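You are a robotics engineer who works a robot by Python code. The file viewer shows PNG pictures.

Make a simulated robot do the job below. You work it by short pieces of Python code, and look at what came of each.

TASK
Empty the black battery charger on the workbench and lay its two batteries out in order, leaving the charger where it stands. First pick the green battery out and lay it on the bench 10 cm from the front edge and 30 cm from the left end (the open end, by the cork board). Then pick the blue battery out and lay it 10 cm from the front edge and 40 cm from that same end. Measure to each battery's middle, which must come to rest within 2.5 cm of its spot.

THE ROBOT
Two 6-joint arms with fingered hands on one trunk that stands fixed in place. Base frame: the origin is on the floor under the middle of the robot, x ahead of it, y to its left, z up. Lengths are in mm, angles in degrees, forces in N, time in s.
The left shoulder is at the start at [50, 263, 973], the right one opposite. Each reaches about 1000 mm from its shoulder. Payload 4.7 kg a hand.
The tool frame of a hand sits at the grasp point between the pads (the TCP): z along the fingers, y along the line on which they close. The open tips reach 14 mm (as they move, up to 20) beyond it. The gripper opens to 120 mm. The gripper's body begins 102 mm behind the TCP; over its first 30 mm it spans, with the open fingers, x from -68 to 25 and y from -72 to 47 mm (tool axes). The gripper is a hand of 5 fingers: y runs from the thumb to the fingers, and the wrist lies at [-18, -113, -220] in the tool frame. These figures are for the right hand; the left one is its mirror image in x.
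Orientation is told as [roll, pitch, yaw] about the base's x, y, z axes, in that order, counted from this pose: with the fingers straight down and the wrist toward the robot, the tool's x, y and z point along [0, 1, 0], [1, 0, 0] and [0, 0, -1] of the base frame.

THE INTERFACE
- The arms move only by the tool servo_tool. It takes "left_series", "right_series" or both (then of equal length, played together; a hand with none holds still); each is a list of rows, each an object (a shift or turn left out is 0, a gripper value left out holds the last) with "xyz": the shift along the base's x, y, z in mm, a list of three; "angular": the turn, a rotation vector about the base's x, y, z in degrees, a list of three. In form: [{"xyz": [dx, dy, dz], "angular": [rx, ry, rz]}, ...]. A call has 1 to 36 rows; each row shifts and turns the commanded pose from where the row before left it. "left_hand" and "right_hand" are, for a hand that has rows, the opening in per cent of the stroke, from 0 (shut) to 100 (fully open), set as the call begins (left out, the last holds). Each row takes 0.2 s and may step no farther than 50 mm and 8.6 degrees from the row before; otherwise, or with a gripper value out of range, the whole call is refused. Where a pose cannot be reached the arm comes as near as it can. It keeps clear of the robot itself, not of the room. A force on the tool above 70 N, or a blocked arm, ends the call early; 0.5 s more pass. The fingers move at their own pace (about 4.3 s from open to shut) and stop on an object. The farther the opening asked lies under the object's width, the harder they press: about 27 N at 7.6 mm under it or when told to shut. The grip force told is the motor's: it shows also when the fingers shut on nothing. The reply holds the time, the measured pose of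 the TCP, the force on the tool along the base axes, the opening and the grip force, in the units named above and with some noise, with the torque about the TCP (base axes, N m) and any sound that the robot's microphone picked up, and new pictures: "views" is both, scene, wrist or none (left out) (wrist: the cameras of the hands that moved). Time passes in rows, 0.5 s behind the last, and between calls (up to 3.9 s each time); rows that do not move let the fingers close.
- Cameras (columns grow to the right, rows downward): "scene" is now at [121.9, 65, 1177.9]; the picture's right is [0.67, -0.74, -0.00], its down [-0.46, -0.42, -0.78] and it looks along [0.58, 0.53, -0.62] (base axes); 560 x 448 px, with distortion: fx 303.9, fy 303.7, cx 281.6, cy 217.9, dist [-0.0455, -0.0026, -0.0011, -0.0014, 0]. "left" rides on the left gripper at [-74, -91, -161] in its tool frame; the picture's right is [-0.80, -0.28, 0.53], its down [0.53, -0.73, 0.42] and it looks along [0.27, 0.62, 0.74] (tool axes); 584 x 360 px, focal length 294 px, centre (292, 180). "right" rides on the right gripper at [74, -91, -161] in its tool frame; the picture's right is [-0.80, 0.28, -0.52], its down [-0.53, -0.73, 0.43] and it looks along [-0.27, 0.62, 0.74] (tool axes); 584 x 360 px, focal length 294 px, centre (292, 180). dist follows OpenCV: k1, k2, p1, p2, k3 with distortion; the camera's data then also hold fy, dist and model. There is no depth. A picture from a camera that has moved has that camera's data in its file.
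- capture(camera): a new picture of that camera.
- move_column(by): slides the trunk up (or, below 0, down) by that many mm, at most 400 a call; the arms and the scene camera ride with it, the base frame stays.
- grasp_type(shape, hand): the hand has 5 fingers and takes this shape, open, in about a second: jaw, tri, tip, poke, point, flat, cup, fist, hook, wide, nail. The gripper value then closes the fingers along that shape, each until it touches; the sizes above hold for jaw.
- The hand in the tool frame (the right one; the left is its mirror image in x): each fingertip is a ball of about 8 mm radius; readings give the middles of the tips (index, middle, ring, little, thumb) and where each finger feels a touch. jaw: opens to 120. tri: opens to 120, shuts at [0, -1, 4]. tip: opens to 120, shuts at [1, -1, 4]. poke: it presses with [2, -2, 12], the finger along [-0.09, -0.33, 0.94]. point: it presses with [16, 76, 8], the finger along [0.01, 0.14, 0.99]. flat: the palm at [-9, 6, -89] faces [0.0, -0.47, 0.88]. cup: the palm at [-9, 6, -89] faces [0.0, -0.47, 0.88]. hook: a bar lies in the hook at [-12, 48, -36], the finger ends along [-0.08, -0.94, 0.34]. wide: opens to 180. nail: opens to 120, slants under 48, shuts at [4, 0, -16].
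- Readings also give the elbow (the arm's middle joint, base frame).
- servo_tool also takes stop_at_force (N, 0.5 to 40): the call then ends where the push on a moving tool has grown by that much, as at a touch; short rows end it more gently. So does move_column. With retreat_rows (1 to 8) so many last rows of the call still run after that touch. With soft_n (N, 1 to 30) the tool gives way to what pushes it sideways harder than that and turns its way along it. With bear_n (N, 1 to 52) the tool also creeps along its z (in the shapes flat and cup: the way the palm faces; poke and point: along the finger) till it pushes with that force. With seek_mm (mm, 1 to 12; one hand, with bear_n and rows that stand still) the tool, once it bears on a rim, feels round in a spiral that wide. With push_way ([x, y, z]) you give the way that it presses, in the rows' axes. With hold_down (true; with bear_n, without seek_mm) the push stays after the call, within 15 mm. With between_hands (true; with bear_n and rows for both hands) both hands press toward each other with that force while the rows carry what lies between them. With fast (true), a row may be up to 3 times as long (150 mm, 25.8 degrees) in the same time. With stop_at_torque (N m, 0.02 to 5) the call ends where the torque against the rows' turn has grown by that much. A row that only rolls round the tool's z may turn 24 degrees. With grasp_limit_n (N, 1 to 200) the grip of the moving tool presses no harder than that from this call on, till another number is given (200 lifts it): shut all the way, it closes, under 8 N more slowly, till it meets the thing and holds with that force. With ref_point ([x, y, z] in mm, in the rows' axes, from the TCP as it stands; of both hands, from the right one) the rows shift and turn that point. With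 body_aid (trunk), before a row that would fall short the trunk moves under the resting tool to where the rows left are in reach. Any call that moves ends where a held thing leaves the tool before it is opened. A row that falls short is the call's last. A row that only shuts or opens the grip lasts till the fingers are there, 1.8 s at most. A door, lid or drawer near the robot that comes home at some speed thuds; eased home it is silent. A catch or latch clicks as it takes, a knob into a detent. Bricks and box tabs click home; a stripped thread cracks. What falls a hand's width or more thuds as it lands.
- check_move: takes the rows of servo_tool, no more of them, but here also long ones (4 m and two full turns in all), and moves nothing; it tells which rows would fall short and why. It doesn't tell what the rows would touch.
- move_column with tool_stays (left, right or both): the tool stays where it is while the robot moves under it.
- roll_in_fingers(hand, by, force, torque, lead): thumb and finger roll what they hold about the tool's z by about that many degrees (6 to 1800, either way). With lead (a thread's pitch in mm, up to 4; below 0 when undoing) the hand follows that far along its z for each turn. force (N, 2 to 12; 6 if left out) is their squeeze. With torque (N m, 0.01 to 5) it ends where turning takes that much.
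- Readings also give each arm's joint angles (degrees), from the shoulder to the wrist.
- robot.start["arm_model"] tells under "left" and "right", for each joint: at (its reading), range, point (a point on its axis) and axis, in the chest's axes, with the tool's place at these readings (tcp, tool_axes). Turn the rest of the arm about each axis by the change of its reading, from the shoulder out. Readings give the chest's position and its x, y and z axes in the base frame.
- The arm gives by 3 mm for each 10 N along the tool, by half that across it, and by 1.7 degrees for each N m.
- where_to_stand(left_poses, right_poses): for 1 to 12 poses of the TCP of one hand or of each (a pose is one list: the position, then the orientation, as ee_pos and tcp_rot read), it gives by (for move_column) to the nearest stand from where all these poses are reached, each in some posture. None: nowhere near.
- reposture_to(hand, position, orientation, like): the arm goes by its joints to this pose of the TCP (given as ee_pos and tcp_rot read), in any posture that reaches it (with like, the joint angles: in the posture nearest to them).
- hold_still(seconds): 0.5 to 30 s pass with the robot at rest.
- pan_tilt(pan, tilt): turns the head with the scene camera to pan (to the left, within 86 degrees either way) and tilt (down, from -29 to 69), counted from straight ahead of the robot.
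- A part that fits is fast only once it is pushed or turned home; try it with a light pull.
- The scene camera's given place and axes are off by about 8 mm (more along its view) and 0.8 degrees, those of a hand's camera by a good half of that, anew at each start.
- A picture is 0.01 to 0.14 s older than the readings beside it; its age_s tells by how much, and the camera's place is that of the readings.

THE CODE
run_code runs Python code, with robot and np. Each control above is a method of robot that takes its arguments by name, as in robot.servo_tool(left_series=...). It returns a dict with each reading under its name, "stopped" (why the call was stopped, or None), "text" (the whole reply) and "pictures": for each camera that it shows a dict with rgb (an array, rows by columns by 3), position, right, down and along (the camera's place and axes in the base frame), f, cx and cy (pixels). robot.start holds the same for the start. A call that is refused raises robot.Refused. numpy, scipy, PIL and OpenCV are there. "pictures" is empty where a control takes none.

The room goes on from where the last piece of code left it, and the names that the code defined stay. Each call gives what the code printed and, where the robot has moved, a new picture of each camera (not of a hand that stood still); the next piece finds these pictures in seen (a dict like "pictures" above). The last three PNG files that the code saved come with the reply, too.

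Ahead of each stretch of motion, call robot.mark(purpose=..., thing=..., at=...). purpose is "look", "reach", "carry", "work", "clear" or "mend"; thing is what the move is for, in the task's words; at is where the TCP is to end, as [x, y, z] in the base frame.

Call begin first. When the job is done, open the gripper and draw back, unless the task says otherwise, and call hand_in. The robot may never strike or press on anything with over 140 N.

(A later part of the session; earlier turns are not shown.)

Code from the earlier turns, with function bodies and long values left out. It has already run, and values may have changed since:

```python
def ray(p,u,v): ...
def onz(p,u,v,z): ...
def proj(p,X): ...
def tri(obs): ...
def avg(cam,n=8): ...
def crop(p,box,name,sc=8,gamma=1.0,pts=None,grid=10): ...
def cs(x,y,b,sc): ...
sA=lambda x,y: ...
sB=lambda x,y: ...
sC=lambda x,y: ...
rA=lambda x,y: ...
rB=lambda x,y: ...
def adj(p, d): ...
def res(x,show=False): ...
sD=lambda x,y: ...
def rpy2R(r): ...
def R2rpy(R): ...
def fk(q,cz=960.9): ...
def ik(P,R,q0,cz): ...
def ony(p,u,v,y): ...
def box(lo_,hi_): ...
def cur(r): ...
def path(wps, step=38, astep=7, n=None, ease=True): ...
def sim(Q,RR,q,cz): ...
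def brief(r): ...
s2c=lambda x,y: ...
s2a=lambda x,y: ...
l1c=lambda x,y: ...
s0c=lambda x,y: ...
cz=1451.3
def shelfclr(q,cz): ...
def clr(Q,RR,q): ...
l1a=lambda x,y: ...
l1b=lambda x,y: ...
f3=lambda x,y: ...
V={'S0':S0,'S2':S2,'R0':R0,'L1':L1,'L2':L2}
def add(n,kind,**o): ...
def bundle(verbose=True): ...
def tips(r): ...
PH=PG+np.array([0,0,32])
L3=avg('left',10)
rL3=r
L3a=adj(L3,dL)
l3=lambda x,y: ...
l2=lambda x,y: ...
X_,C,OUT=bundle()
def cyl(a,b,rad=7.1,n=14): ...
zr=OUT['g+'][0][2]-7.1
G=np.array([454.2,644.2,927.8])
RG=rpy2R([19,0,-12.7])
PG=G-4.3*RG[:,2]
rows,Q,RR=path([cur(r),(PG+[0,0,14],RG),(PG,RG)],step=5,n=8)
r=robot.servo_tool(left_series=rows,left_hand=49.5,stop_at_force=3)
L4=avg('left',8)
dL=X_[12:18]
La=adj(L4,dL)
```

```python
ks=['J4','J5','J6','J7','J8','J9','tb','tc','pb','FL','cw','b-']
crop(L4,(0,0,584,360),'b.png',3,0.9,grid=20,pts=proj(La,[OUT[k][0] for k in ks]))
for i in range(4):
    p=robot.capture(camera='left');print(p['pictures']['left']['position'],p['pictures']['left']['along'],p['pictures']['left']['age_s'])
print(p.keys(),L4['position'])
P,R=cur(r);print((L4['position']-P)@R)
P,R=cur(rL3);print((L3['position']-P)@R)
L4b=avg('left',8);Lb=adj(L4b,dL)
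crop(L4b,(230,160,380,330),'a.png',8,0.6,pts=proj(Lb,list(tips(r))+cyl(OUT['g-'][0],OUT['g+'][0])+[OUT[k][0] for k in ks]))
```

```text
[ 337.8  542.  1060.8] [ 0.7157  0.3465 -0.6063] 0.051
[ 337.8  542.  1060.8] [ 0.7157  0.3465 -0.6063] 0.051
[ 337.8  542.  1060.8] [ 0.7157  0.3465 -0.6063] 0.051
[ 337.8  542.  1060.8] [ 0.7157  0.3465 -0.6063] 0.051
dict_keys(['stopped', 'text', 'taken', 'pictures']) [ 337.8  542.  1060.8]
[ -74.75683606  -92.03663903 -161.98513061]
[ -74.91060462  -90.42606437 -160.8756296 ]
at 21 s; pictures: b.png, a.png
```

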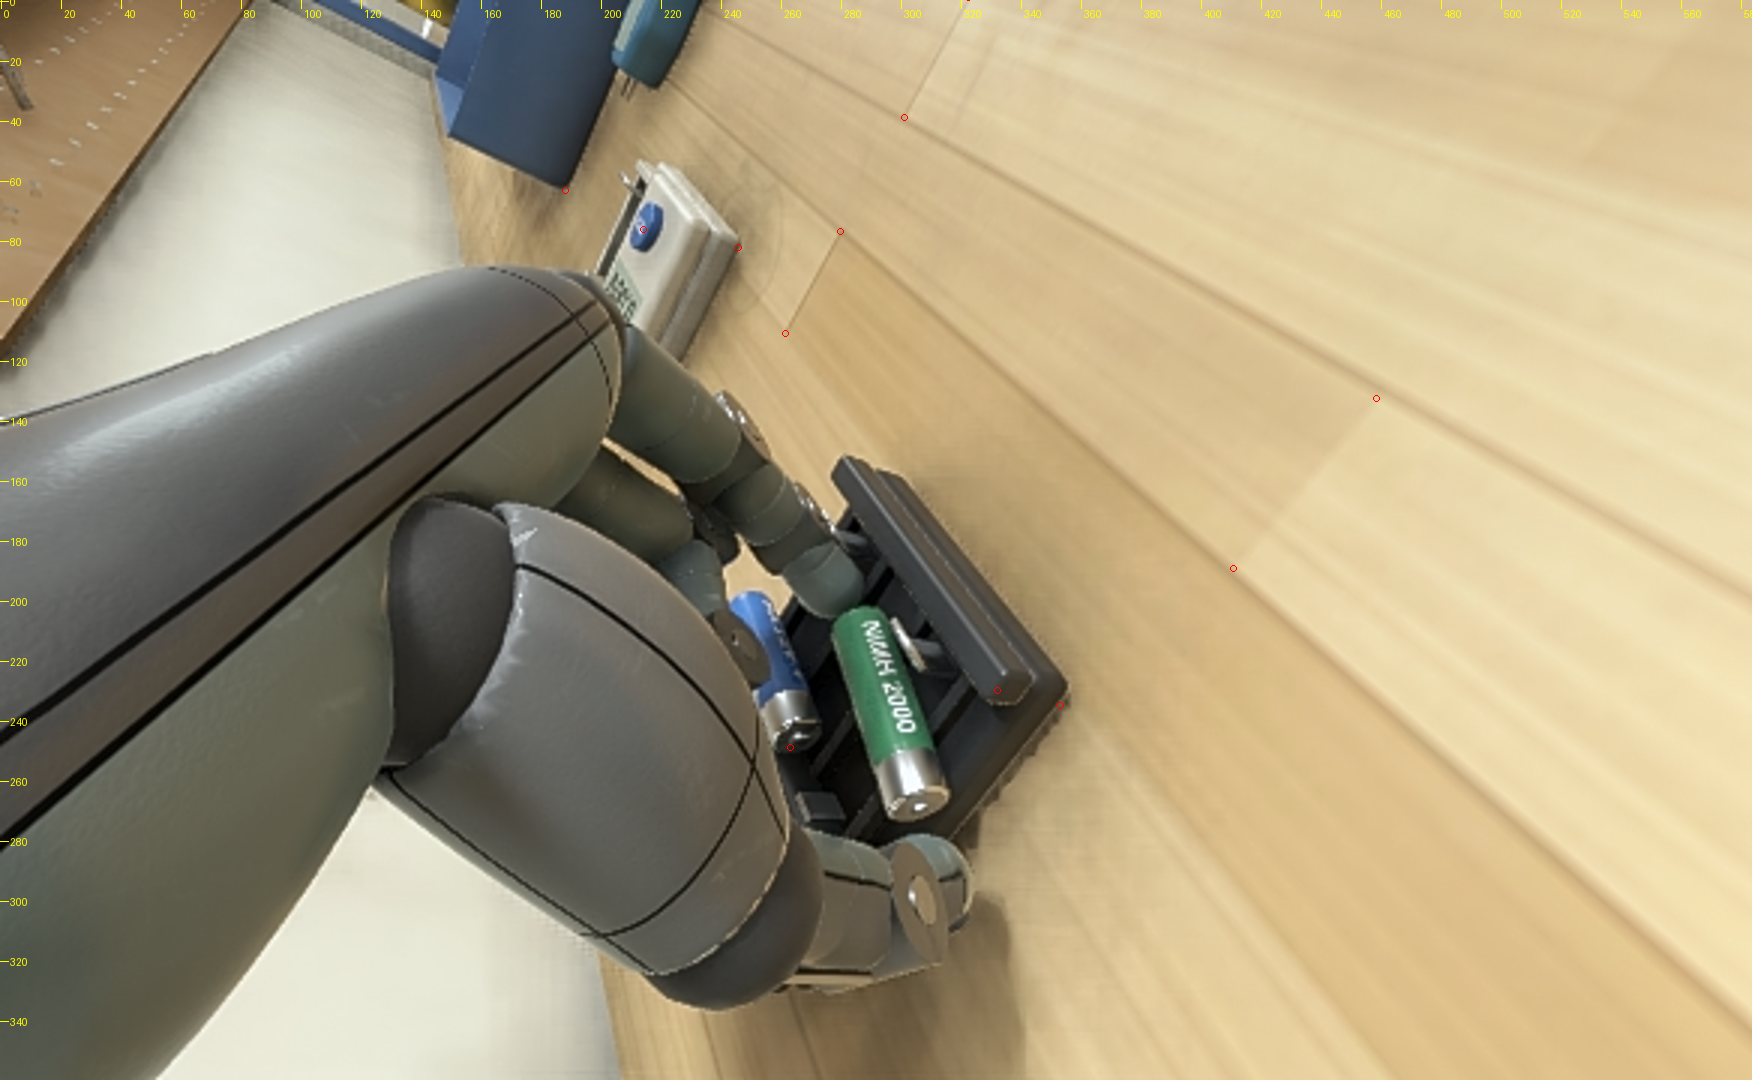

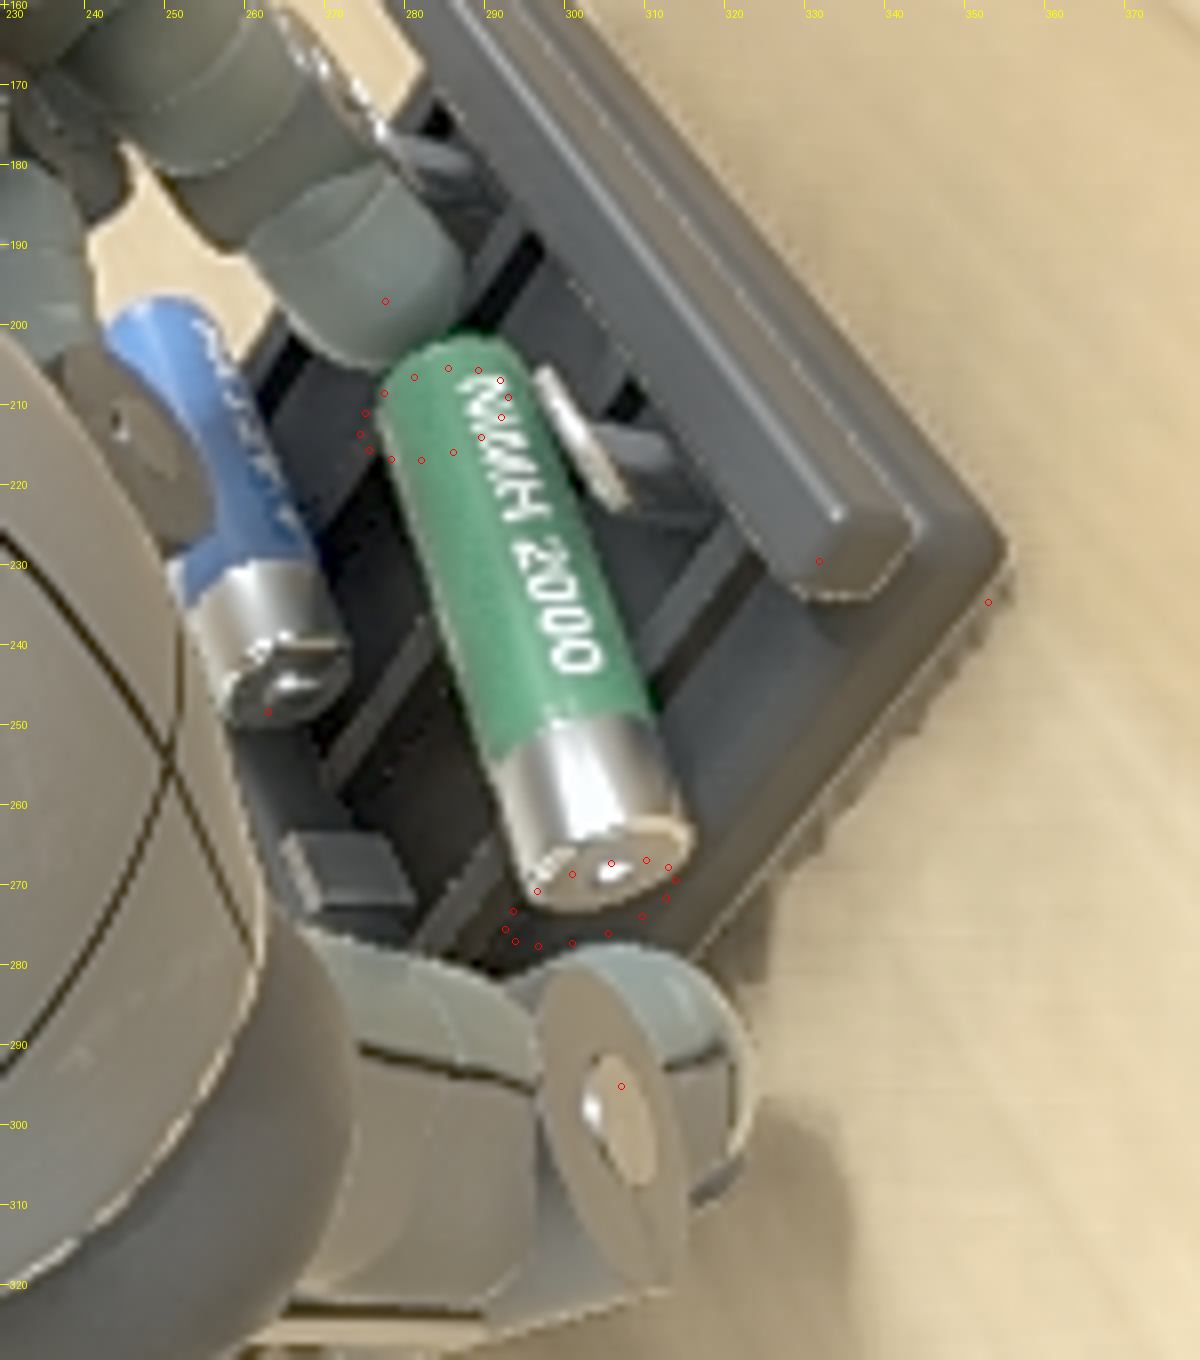

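```python
l4=lambda x,y:cs(x,y,(230,160),8)
sh=[]
for k,p in [('g-',(608,863)),('g+',(449,384)),('cw',(837,513)),('b-',(289,679))]:
    d=onz(La,*l4(*p),OUT[k][0][2])-OUT[k][0];sh.append(d);print(k,d.round(1))
G2=(OUT['g-'][0]+OUT['g+'][0])/2+(sh[0]+sh[1])/2
d=G2-tips(r).mean(0);print(G2,d)
d=np.clip(d,[-1,-2.3,-.5],[0.8,2,0])
robot.mark(purpose="reach",thing="green battery",at=(cur(r)[0]+d).round().tolist())
r=robot.servo_tool(left_series=[{"xyz":(d/2).tolist()}]*2+[{"xyz":[0,0,0]}]*5,left_hand=25,grasp_limit_n=7);brief(r)
p=avg('left',4);La=adj(p,dL)
crop(p,(230,160,380,330),'a.png',6,0.6,pts=proj(La,list(tips(r))))
```

```text
g- [ 1.2 -3.5  0. ]
g+ [ 0.7 -3.3  0. ]
cw [ 1.4 -3.7  0. ]
b- [ 0.2 -4.3  0. ]
[455.52560284 640.14891446 927.89756084] [ 0.68348593 -4.34212799 -1.23586508]
{'stopped': None, 'time_s': 23.3, 'left_ee_pos': [455.2, 639.7, 933.1], 'left_tcp_rot': [19.5, 0.1, -12.9], 'left_ft_force': [0.3, 1.2, 2.2], 'left_mean force': [0.05, 0.18, 0.86], 'left_wrist_torque': [0.03, -0.01, 0.0], 'left_opening': 47.2, 'left_gripper_force': 7.6, 'left_shape': 'tip', 'left_fingertips': [[0.5, 31.9, 4.8], [10.5, -4.2, -68.0], [29.0, -7.5, -77.3], [42.9, -7.9, -83.0], [-0.3, -33.0, 3.1]], 'left_touch': [[-1.1, 26.3, 3.8], None, None, None, [0.6, -25.2, 3.0]], 'left_joint angles': [-15.4, 54.8, 0.0, 102.9, 37.0, -43.9, -5.6], 'left_elbow': [7.4, 617.3, 1208.8], "left joints allow a turn about the tool's z of": [120.0, -130.0], 'chest position': [4.6, 4.1, 1451.1]}
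  > left joints allow a turn about the tool's z of: [120.0, -130.0]
at 23 s; pictures: scene, left, a.png
```

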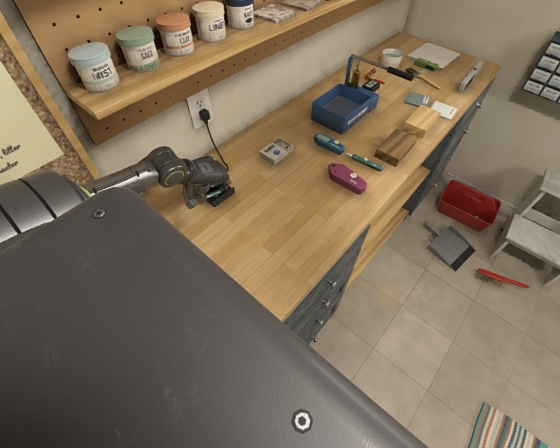

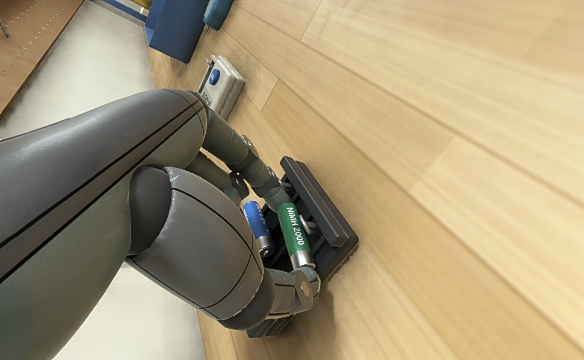

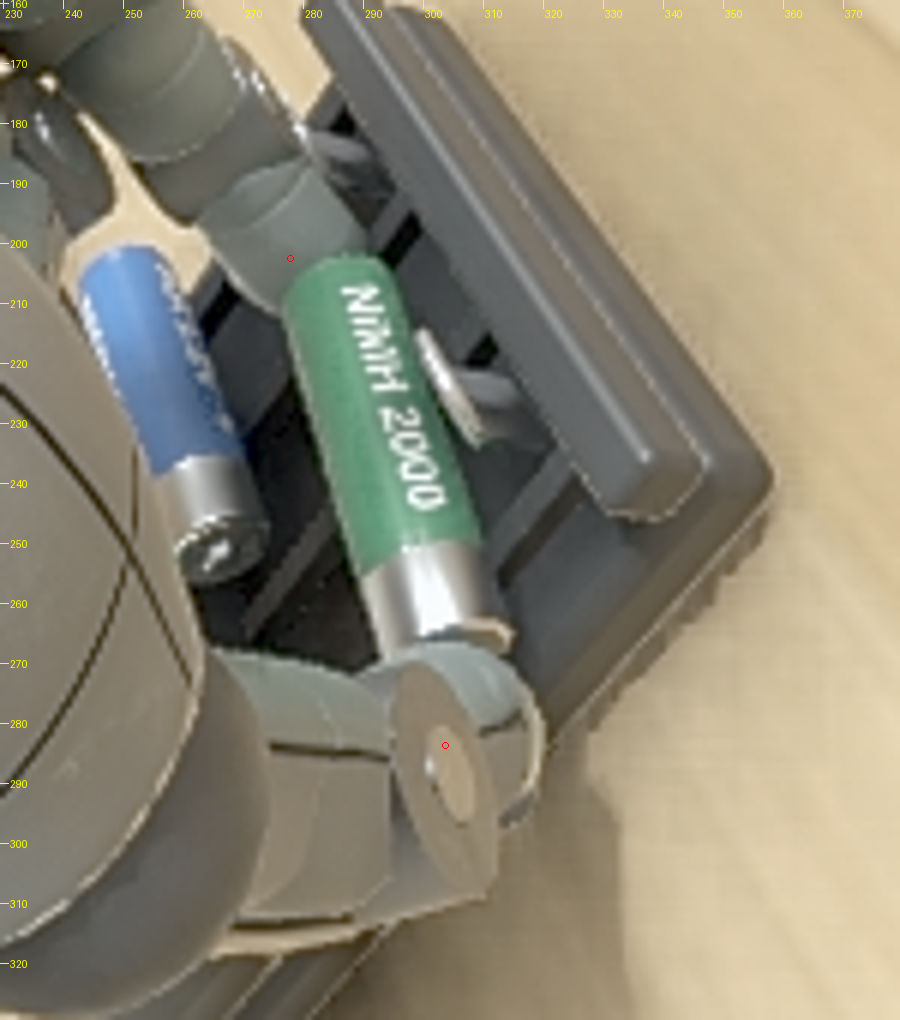

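```python
robot.mark(purpose="carry",thing="green battery",at=[560,320,914])
r=robot.servo_tool(left_series=[{"xyz":[0,0,z]} for z in(3,6,8,8,7)]);brief(r)
p=avg('left',8);L5=p;rL5=r;La=adj(p,dL)
crop(p,(230,160,400,330),'a.png',7,0.6,pts=proj(La,list(tips(r))))
```

```text
{'stopped': None, 'time_s': 25.4, 'left_ee_pos': [454.8, 640.6, 964.7], 'left_tcp_rot': [19.5, 0.2, -12.9], 'left_ft_force': [0.4, 0.6, -0.1], 'left_wrist_torque': [0.01, 0.0, 0.01], 'left_opening': 46.5, 'left_gripper_force': 7.3, 'left_shape': 'tip', 'left_fingertips': [[-0.9, 32.2, 5.7], [10.1, -3.0, -69.5], [30.2, -4.8, -78.0], [44.5, -7.6, -84.1], [-0.9, -31.9, 3.0]], 'left_touch': [[-0.2, 26.0, 5.7], None, None, None, [-1.2, -24.4, 3.0]], 'left_joint angles': [-16.4, 59.5, 0.0, 106.8, 37.9, -45.4, -0.8], 'left_elbow': [6.1, 631.1, 1237.1], "left joints allow a turn about the tool's z of": [110.0, -120.0], 'chest position': [4.8, 4.4, 1451.1]}
  > left joints allow a turn about the tool's z of: [110.0, -120.0]
at 25 s; pictures: scene, left, a.png
```

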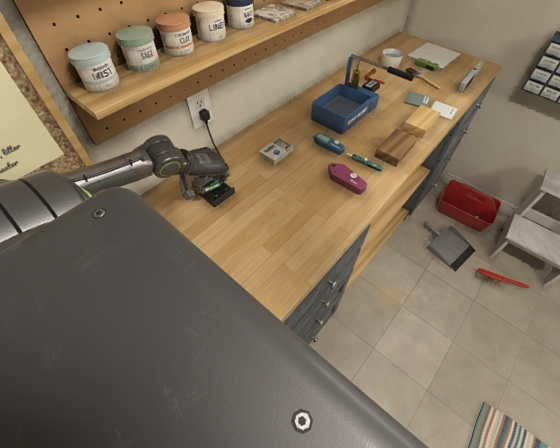

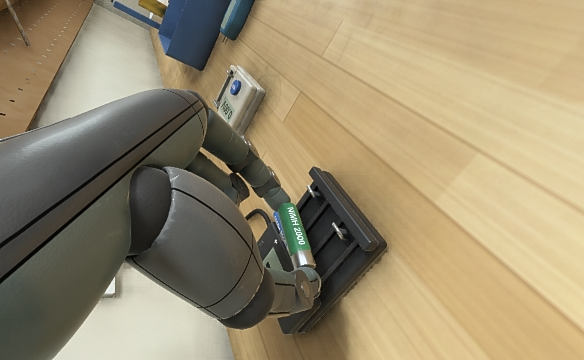

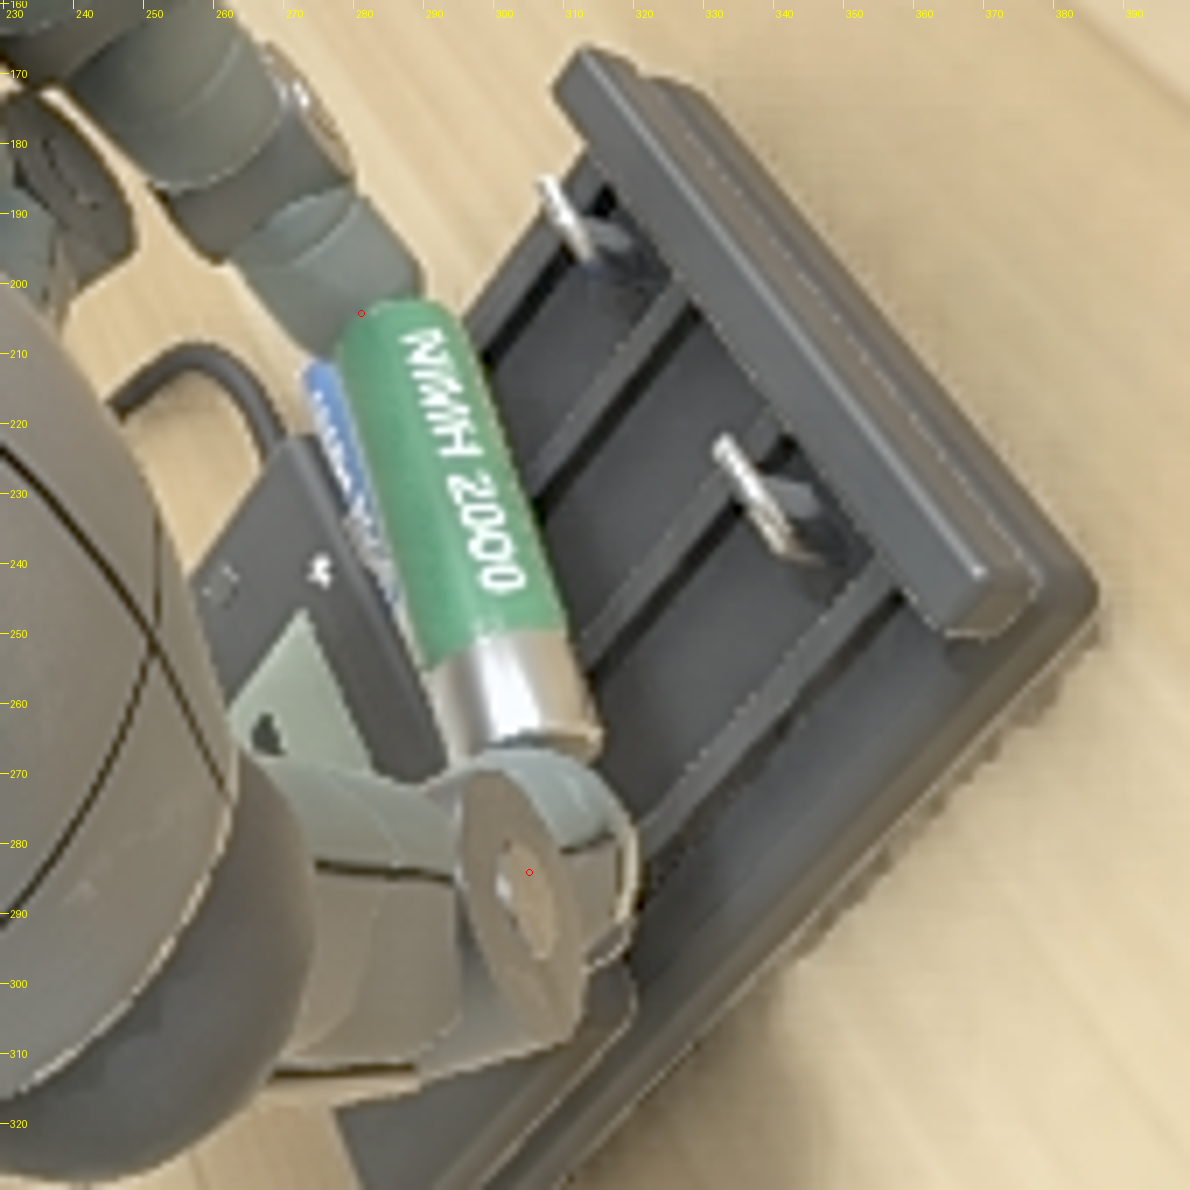

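```python
RP=rpy2R([17,0,0])
rows,Q,RR=path([cur(r),([510,475,972],rpy2R([18,0,-6])),([559.5,319.5,928],RP)],step=36)
print(clr(Q,RR,r['left_joint angles']))
ck=robot.check_move(left_series=rows)['text'];print(ck)
if ck.startswith('every row'):
    r=robot.servo_tool(left_series=rows);brief(r)
    if r['stopped'] is None:
        r=robot.servo_tool(left_series=[{"xyz":[0,0,-z]} for z in(4,3.5,2.5,1.5,1.2,1.2,1.2,1.2,1.2,1.2)],stop_at_force=2.5);brief(r)
p=avg('left',8);L6=p;rL6=r;La=adj(p,dL)
crop(p,(230,160,400,330),'a.png',6,0.8,pts=proj(La,list(tips(r))));print(tips(r))
```

```text
[(105, 0), (110, 0), (123, 0), (144, 0), (170, 0), (198, 0), (228, 0), (260, 0), (293, 0), (325, 0), (356, 0), (387, 0), (411, 0), (422, 0)]
every row is in reach
left fingertips at the last pose, as now bent (base frame): [[591.0, 319.0, 924.0], [555.0, 309.0, 999.0], [553.0, 324.0, 1013.0], [551.0, 336.0, 1022.0], [527.0, 318.0, 926.0]]
{'stopped': 'stopped in row 6 (left hand): the held thing left the tool; the commanded pose is now the measured one', 'time_s': 27.2, 'left_ee_pos': [499.1, 505.5, 972.9], 'left_tcp_rot': [18.2, -0.3, -7.3], 'left_ft_force': [0.1, 0.0, 0.6], 'left_wrist_torque': [0.0, 0.03, 0.0], 'left_opening': 32.8, 'left_gripper_force': 4.3, 'left_shape': 'tip', 'left_fingertips': [[-0.6, 22.6, 3.4], [9.9, -5.1, -57.3], [29.9, -7.9, -66.4], [42.8, -9.8, -73.6], [-0.3, -25.0, 2.9]], 'left_joint angles': [-5.3, 39.1, 0.0, 118.3, 19.6, -71.5, 3.7], 'left_elbow': [64.8, 535.7, 1117.7], "left joints allow a turn about the tool's z of": [100.0, -110.0], 'chest position': [4.8, 3.9, 1451.1]}
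  > left joints allow a turn about the tool's z of: [100.0, -110.0]
  > stopped in row 6 (left hand): the held thing left the tool; the commanded pose is now the measured one
[[521.59676511 503.11407358 969.6010737 ]
 [474.39665235 509.29042435 969.92052053]]
at 27 s; pictures: scene, left, a.png
```

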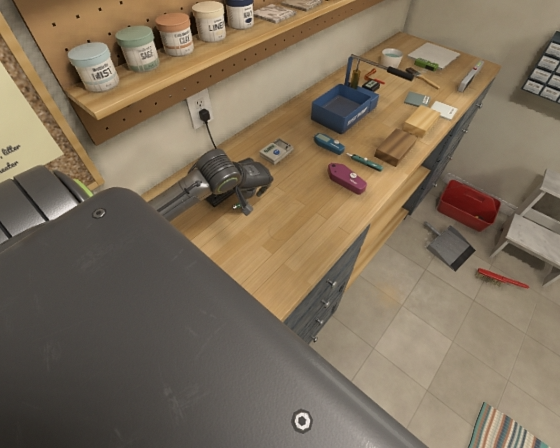

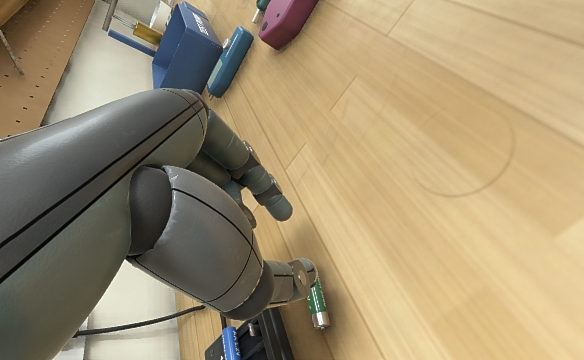

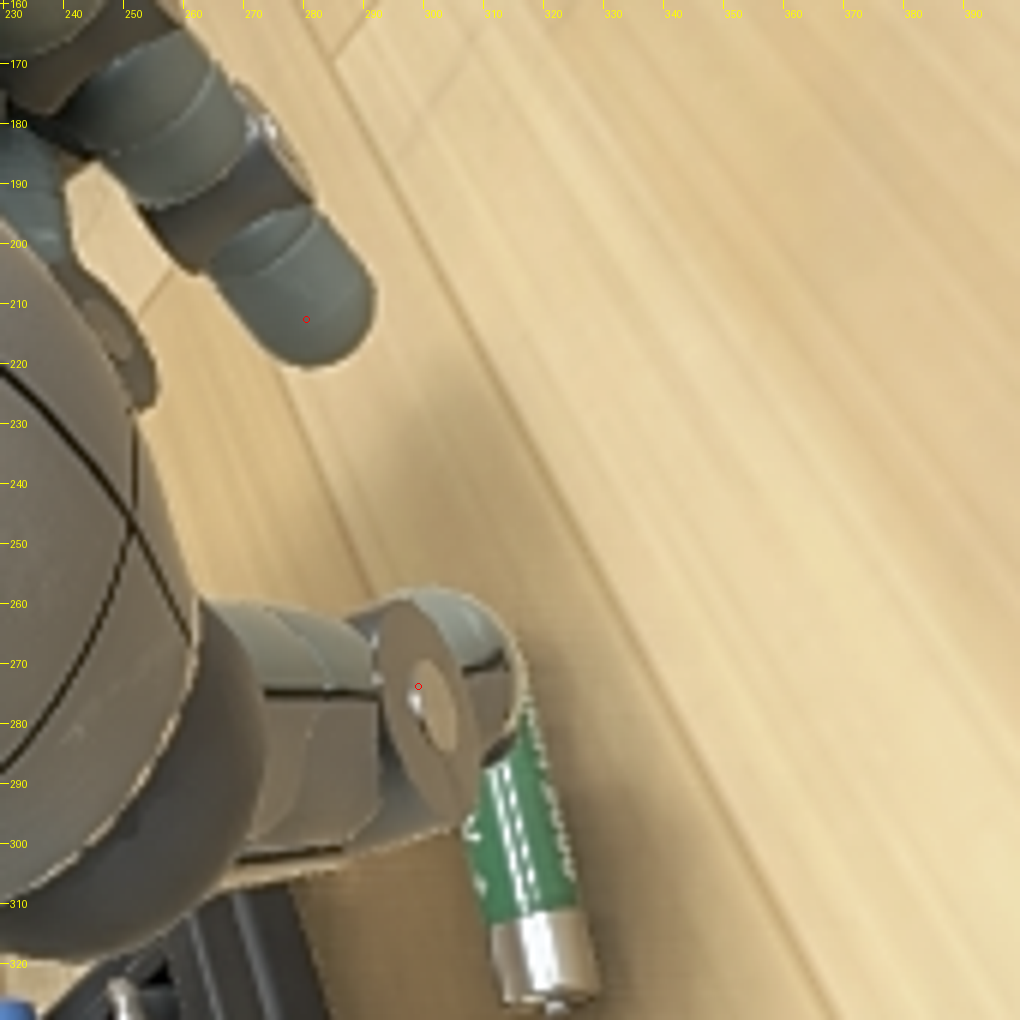

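```python
pa=avg('left',4);S4=avg('scene',8);pb_=avg('left',6)
print(np.abs(pa['rgb'][270:335,300:335].astype(float)-pb_['rgb'][270:335,300:335]).mean(),np.abs(L6['rgb'][300:335,300:335].astype(float)-pb_['rgb'][300:335,300:335]).mean())
L6=pb_;La=adj(L6,dL);print(L6['position'])
crop(L6,(195,240,355,360),'a.png',8,0.7)
crop(S4,(190,160,280,230),'b.png',12,0.7)
```

```text
2.2722344322344323 2.2946938775510204
[ 392.8  397.  1101.4]
at 27 s; pictures: a.png, b.png
```

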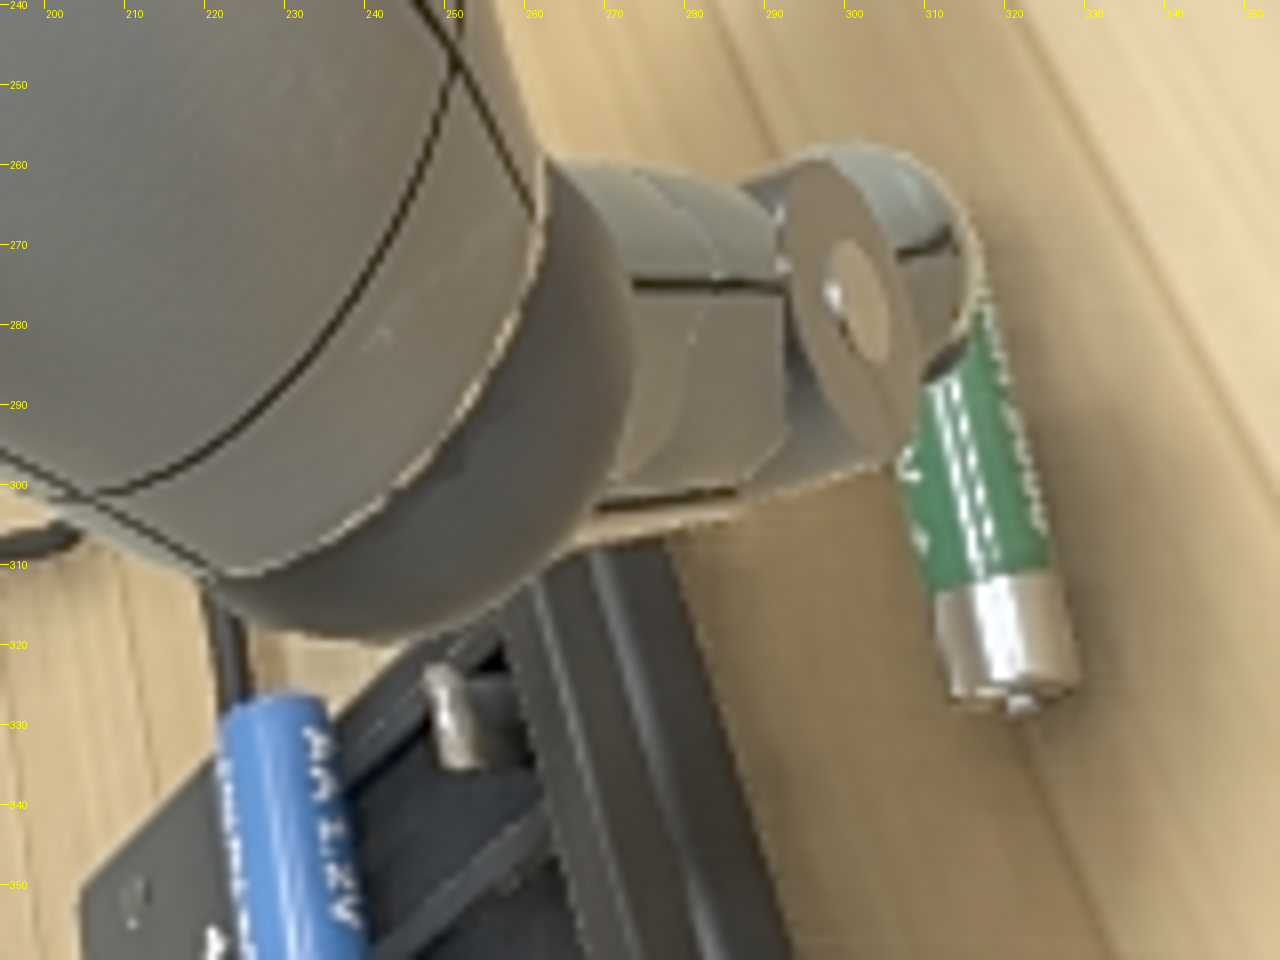

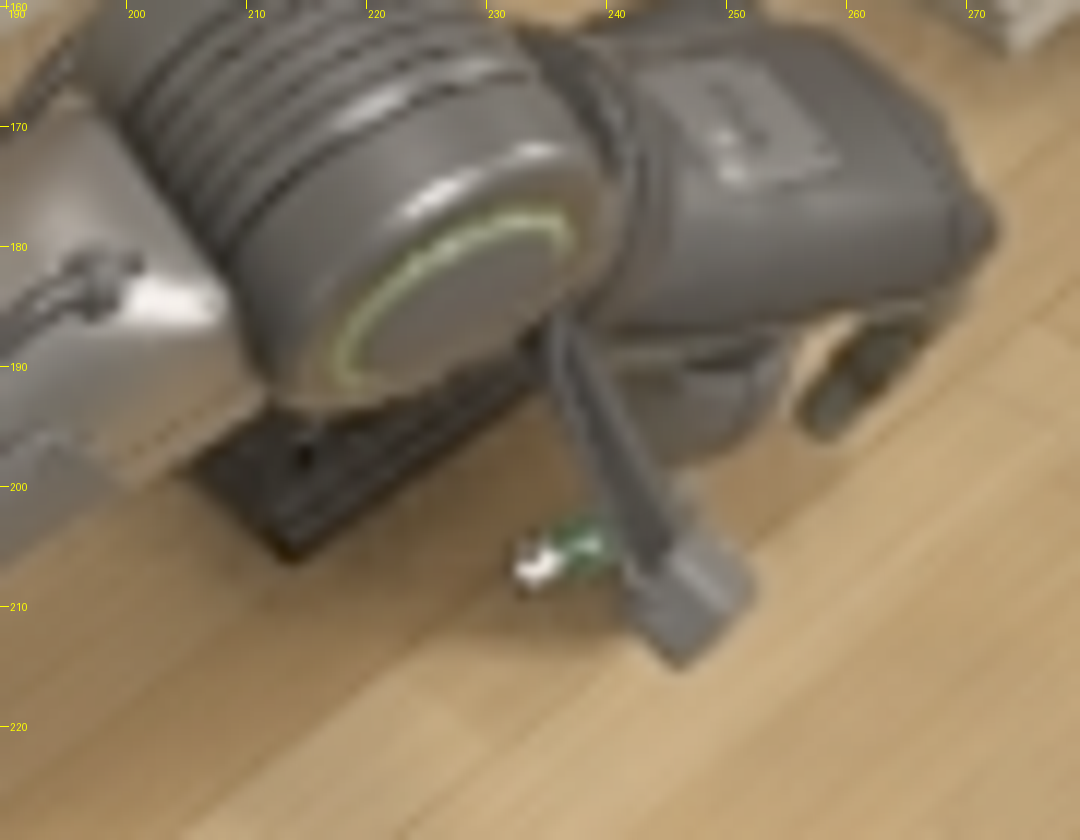

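```python
l6=lambda x,y:cs(x,y,(195,240),8)
a=onz(La,*l6(1016,690),909.7);b=onz(La,*l6(957,470),909.7);u=(b-a)/np.linalg.norm(b-a)
G3=a+24.3*u;ang=np.degrees(np.arctan2(u[1],u[0]));print(a,G3,ang)
print(onz(adj(S4,X_[:6]),*cs(520,572,(190,160),12),909.7))
print('charger edge',onz(La,*l6(665,545),903),onz(La,*l6(795,955),903))
Rn=rpy2R([0,0,ang+90])
rows,Q,RR=path([cur(r),(G3+[0,0,40],Rn)],astep=7.2)
sim(Q,RR,r['left_joint angles'],cz)
for y in (30,45,60):
    sim([np.array([560,320,900.])],[rpy2R([0,0,y])],r['left_joint angles'],cz)
```

```text
[464.55583165 561.38258138 909.7       ] [488.3474231  556.43786944 909.7       ] -11.740890420831228
[464.79831859 563.77256674 909.7       ]
charger edge [508.15511385 610.40861494 903.        ] [461.07985956 611.6569129  903.        ]
[499. 506. 973.] [ -5.  39.   0. 117.  20. -71.   3.] 0.0 [[65.0, 536.0, 1119.0], [379.0, 469.0, 1187.0]] maxx 593.0 minz 951.0
[499. 507. 972.] [ -5.  39.   0. 117.  19. -71.   5.] 0.0 [[66.0, 534.0, 1118.0], [379.0, 467.0, 1186.0]] maxx 591.0 minz 951.0
[498. 509. 971.] [ -5.  38.   0. 117.  16. -73.  10.] 0.0 [[66.0, 530.0, 1114.0], [379.0, 464.0, 1184.0]] maxx 585.0 minz 949.0
[498. 513. 969.] [ -5.  37.   0. 117.  13. -74.  15.] 0.0 [[68.0, 524.0, 1110.0], [381.0, 459.0, 1182.0]] maxx 586.0 minz 947.0
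[497. 517. 968.] [ -4.  36.   0. 117.  10. -76.  21.] 0.0 [[70.0, 518.0, 1106.0], [383.0, 455.0, 1180.0]] maxx 587.0 minz 945.0
[496. 520. 966.] [ -4.  35.   0. 117.   7. -79.  26.] 0.0 [[74.0, 513.0, 1102.0], [386.0, 451.0, 1178.0]] maxx 589.0 minz 943.0
[495. 524. 965.] [ -3.  34.   0. 116.   4. -81.  31.] 0.0 [[78.0, 507.0, 1098.0], [390.0, 448.0, 1177.0]] maxx 589.0 minz 941.0
[494. 527. 963.] [ -3.  33.   0. 116.   2. -83.  36.] 0.0 [[82.0, 503.0, 1095.0], [395.0, 445.0, 1175.0]] maxx 588.0 minz 940.0
[494. 531. 961.] [ -2.  33.   0. 115.  -0. -86.  41.] 0.0 [[87.0, 499.0, 1093.0], [400.0, 443.0, 1174.0]] maxx 586.0 minz 939.0
[493. 535. 960.] [ -1.  32.   0. 114.  -2. -88.  46.] 0.0 [[93.0, 495.0, 1091.0], [405.0, 442.0, 1173.0]] maxx 582.0 minz 938.0
[492. 538. 958.] [ -0.  32.   0. 113.  -3. -91.  51.] 0.0 [[99.0, 492.0, 1089.0], [412.0, 441.0, 1172.0]] maxx 577.0 minz 937.0
[491. 542. 956.] [  0.  32.   0. 112.  -4. -94.  56.] 0.0 [[105.0, 490.0, 1089.0], [418.0, 441.0, 1171.0]] maxx 571.0 minz 937.0
[491. 545. 955.] [  1.  31.   0. 111.  -5. -96.  62.] 0.0 [[112.0, 489.0, 1089.0], [425.0, 441.0, 1171.0]] maxx 563.0 minz 937.0
[490. 549. 953.] [  2.  31.   0. 110.  -5. -99.  67.] 0.0 [[118.0, 489.0, 1089.0], [432.0, 443.0, 1170.0]] maxx 555.0 minz 937.0
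[489. 552. 951.] [   3.   31.    0.  109.   -5. -101.   72.] 0.0 [[125.0, 489.0, 1090.0], [440.0, 445.0, 1170.0]] maxx 545.0 minz 937.0
[489. 555. 950.] [   4.   32.    0.  108.   -5. -103.   76.] 0.0 [[130.0, 490.0, 1091.0], [445.0, 448.0, 1170.0]] maxx 537.0 minz 937.0
[488. 556. 950.] [   4.   32.    0.  107.   -5. -104.   78.] 0.0 [[132.0, 490.0, 1092.0], [448.0, 449.0, 1170.0]] maxx 533.0 minz 937.0
[560. 320. 900.] [  5.   3.   0. 107. -16. -80.  30.] 0.0 [[138.0, 290.0, 1030.0], [453.0, 279.0, 1120.0]] maxx 648.0 minz 887.0
[560. 320. 900.] [  7.  -0.   0. 105. -26. -85.  43.] 0.0 [[152.0, 263.0, 1032.0], [467.0, 252.0, 1120.0]] maxx 641.0 minz 887.0
[560. 320. 900.] [  9.  -3.   0. 101. -35. -91.  56.] 0.0 [[171.0, 245.0, 1036.0], [488.0, 231.0, 1120.0]] maxx 627.0 minz 887.0
at 27 s; pictures: none, as the robot has not moved
```

```python
Rn=rpy2R([0,0,78.3]);PHn=np.array([486,557,940.])
rows,Q,RR=path([cur(r),([494,528,966],rpy2R([9,0,35])),(PHn,Rn)],astep=7.2)
ck=robot.check_move(left_series=rows)['text'];print(len(rows),ck)
if ck.startswith('every row'):
    robot.mark(purpose="mend",thing="green battery",at=[486,557,902])
    r=robot.grasp_type(shape="nail",hand="left");brief(r)
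    r=robot.servo_tool(left_series=rows,left_hand=22,grasp_limit_n=15);brief(r)
L7=avg('left',8);rL7=r;La=adj(L7,dL);print(tips(r))
crop(L7,(0,0,584,360),'a.png',3,0.8,grid=20,pts=proj(La,list(tips(r))+[G3-24.3*u,G3+24.3*u]))
```

```text
16 every row is in reach
left fingertips at the last pose, as now bent (base frame): [[491.0, 579.0, 935.0], [476.0, 554.0, 996.0], [456.0, 555.0, 1005.0], [443.0, 556.0, 1013.0], [482.0, 533.0, 936.0]]
{'stopped': None, 'time_s': 28.1, 'left_ee_pos': [499.3, 505.4, 972.9], 'left_tcp_rot': [18.1, -0.3, -7.3], 'left_ft_force': [0.1, -0.4, 0.2], 'left_wrist_torque': [0.03, -0.02, 0.05], 'left_opening': 108.9, 'left_gripper_force': 0.0, 'left_shape': 'nail', 'left_fingertips': [[0.0, 67.5, 2.9], [9.6, -4.8, -55.6], [29.9, -7.9, -66.4], [42.8, -9.8, -73.6], [-0.6, -66.4, 2.2]], 'left_joint angles': [-5.3, 39.2, 0.0, 118.3, 19.7, -71.5, 3.7], 'left_elbow': [64.8, 535.7, 1117.7], 'chest position': [4.0, 3.9, 1450.9]}
{'stopped': None, 'time_s': 32.1, 'left_ee_pos': [486.8, 556.5, 940.0], 'left_tcp_rot': [-0.1, 0.2, 78.5], 'left_ft_force': [-0.6, 0.0, -0.2], 'left_wrist_torque': [0.04, 0.03, 0.01], 'left_opening': 27.0, 'left_gripper_force': 0.0, 'left_shape': 'nail', 'left_fingertips': [[-2.8, 22.4, -14.7], [9.6, -4.8, -55.6], [29.7, -9.4, -66.2], [42.7, -9.5, -73.1], [-1.4, -23.3, -15.8]], 'left_joint angles': [3.0, 31.2, 0.0, 107.8, -5.4, -103.4, 78.3], 'left_elbow': [123.2, 484.1, 1091.5], "left joints allow a turn about the tool's z of": [200.0, -20.0], 'chest position': [4.3, 3.7, 1450.9]}
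  > left joints allow a turn about the tool's z of: [200.0, -20.0]
[[493.99469172 577.94736444 954.62658435]
 [483.51062262 533.44832998 955.8836553 ]]
at 32 s; pictures: scene, left, a.png
```

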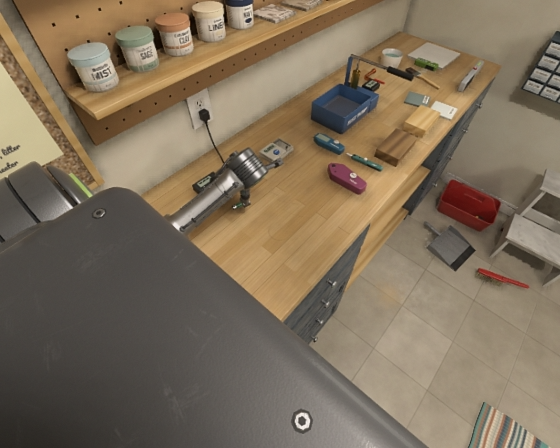

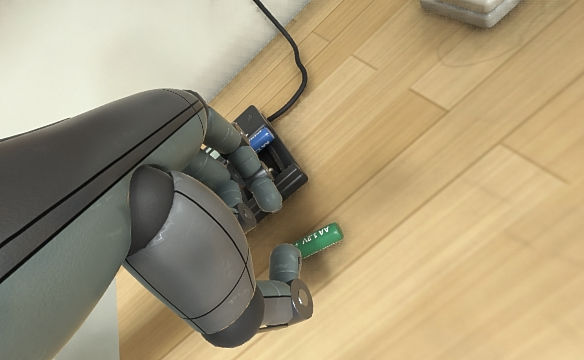

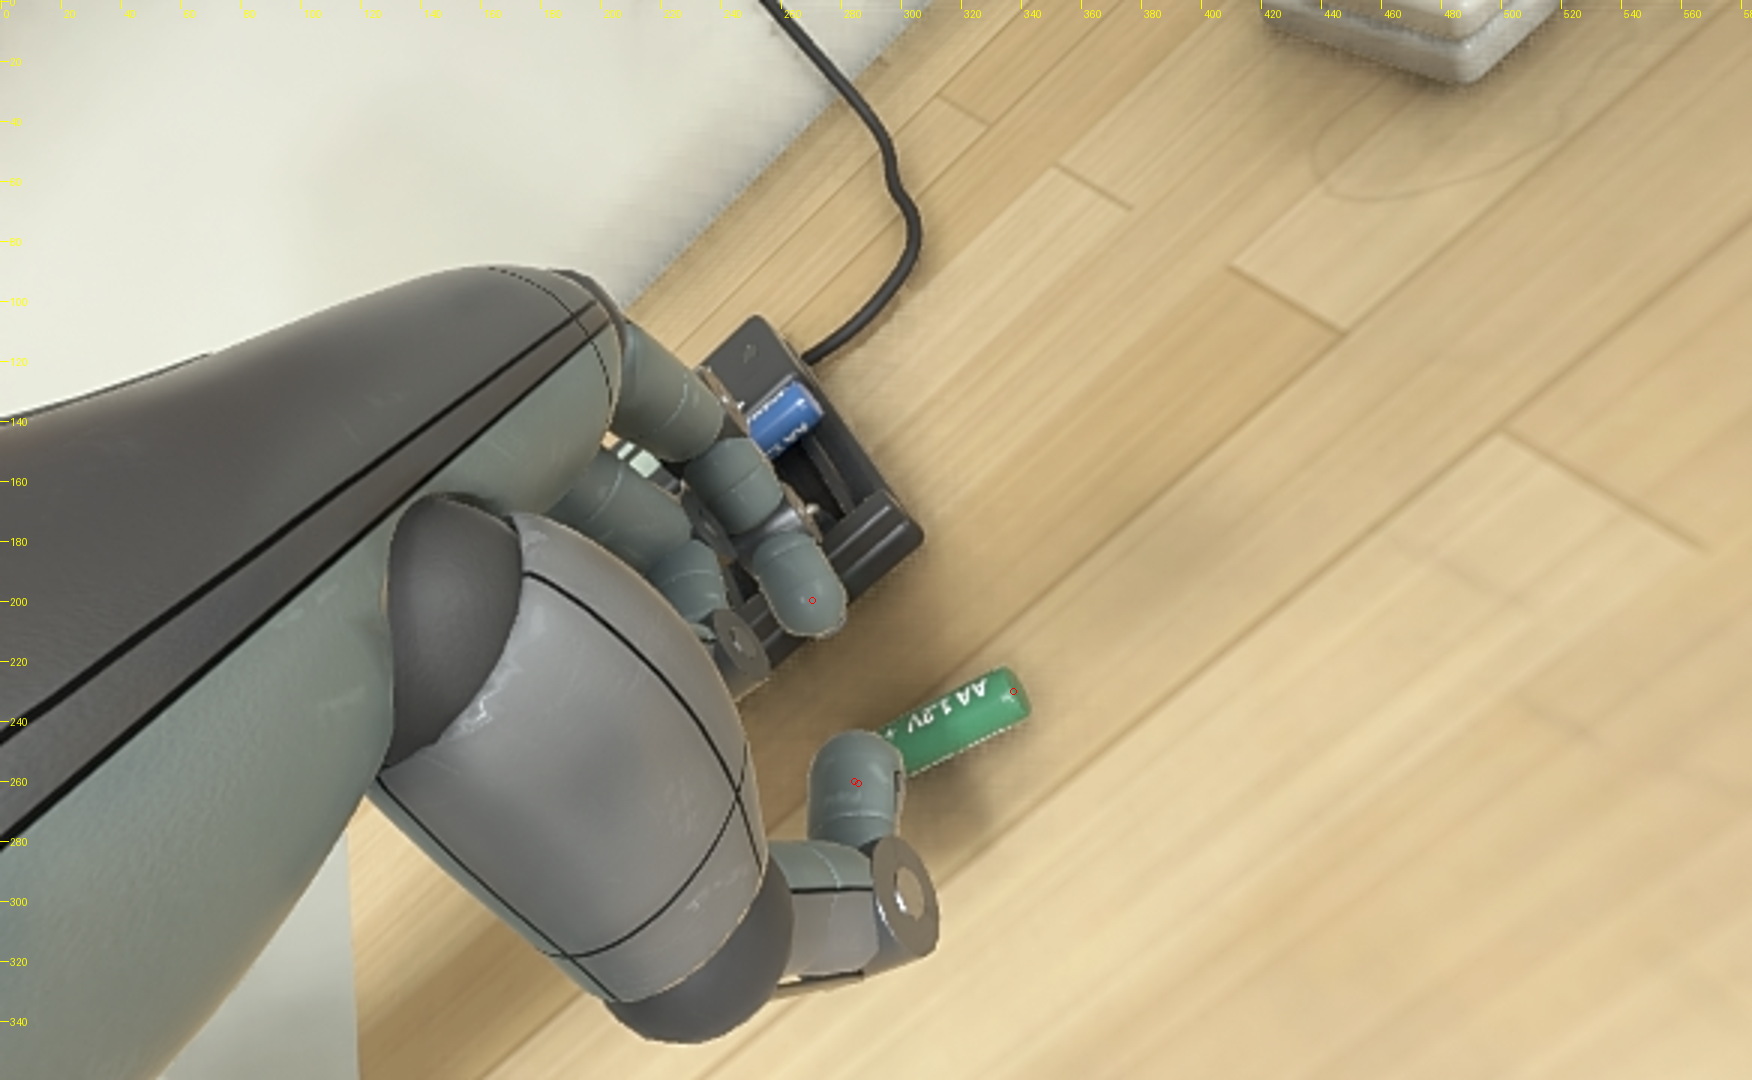

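```python
b=onz(La,*f3(1015,691),909.7);G3=(a+b)/2;print(a,b,G3,np.linalg.norm(b-a))
d=G3-tips(r).mean(0);tgt=cur(r)[0]+[d[0],d[1],0];tgt[2]=899.5
rows,Q,RR=path([cur(r),(tgt,cur(r)[1])],n=7)
r=robot.servo_tool(left_series=rows,stop_at_force=3);brief(r)
if r['stopped'] is None:
    r=robot.servo_tool(left_series=[{"xyz":[0,0,0]}]*3,bear_n=3);brief(r)
print(tips(r))
p=avg('left',4);La=adj(p,dL)
crop(p,(200,150,370,330),'a.png',6,0.7,pts=proj(La,list(tips(r))))
```

```text
[464.55583165 561.38258138 909.7       ] [512.44076404 551.41290935 909.7       ] [488.49829784 556.39774536 909.7       ] 48.911768625404136
{'stopped': None, 'time_s': 34.4, 'left_ee_pos': [485.8, 555.8, 898.9], 'left_tcp_rot': [-0.1, 0.2, 78.4], 'left_ft_force': [0.7, -0.2, -0.4], 'left_wrist_torque': [0.0, 0.01, -0.02], 'left_opening': 27.0, 'left_gripper_force': 0.0, 'left_shape': 'nail', 'left_fingertips': [[-2.8, 22.4, -14.7], [9.6, -4.8, -55.6], [29.7, -9.4, -66.2], [42.7, -9.5, -73.1], [-1.4, -23.3, -15.8]], 'left_joint angles': [2.1, 28.4, 0.0, 102.6, -8.0, -97.2, 78.4], 'left_elbow': [119.2, 471.2, 1076.6], "left joints allow a turn about the tool's z of": [200.0, -30.0], 'chest position': [4.4, 3.6, 1450.9]}
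  > left joints allow a turn about the tool's z of: [200.0, -30.0]
{'stopped': None, 'time_s': 35.6, 'left_ee_pos': [486.0, 557.2, 895.2], 'left_tcp_rot': [-0.1, 0.1, 78.4], 'left_ft_force': [0.5, -0.8, 0.0], 'left_mean force': [-0.02, -0.32, 0.45], 'left_wrist_torque': [0.02, -0.03, -0.05], 'left_opening': 25.9, 'left_gripper_force': 0.1, 'left_shape': 'nail', 'left_fingertips': [[-2.8, 22.4, -14.7], [9.6, -4.8, -55.6], [29.7, -9.4, -66.2], [42.7, -9.5, -73.1], [-1.4, -23.3, -15.8]], 'left_touch': [[1.7, 51.0, -29.6], None, None, None, None], 'left_joint angles': [2.0, 28.1, 0.0, 102.0, -8.4, -96.5, 78.5], 'left_elbow': [117.4, 467.0, 1076.5], "left joints allow a turn about the tool's z of": [200.0, -30.0], 'chest position': [4.3, 3.4, 1450.9]}
  > left joints allow a turn about the tool's z of: [200.0, -30.0]
[[493.22697342 578.60973439 909.86574678]
 [482.66482769 534.12698484 911.04306148]]
at 36 s; pictures: scene, left, a.png
```

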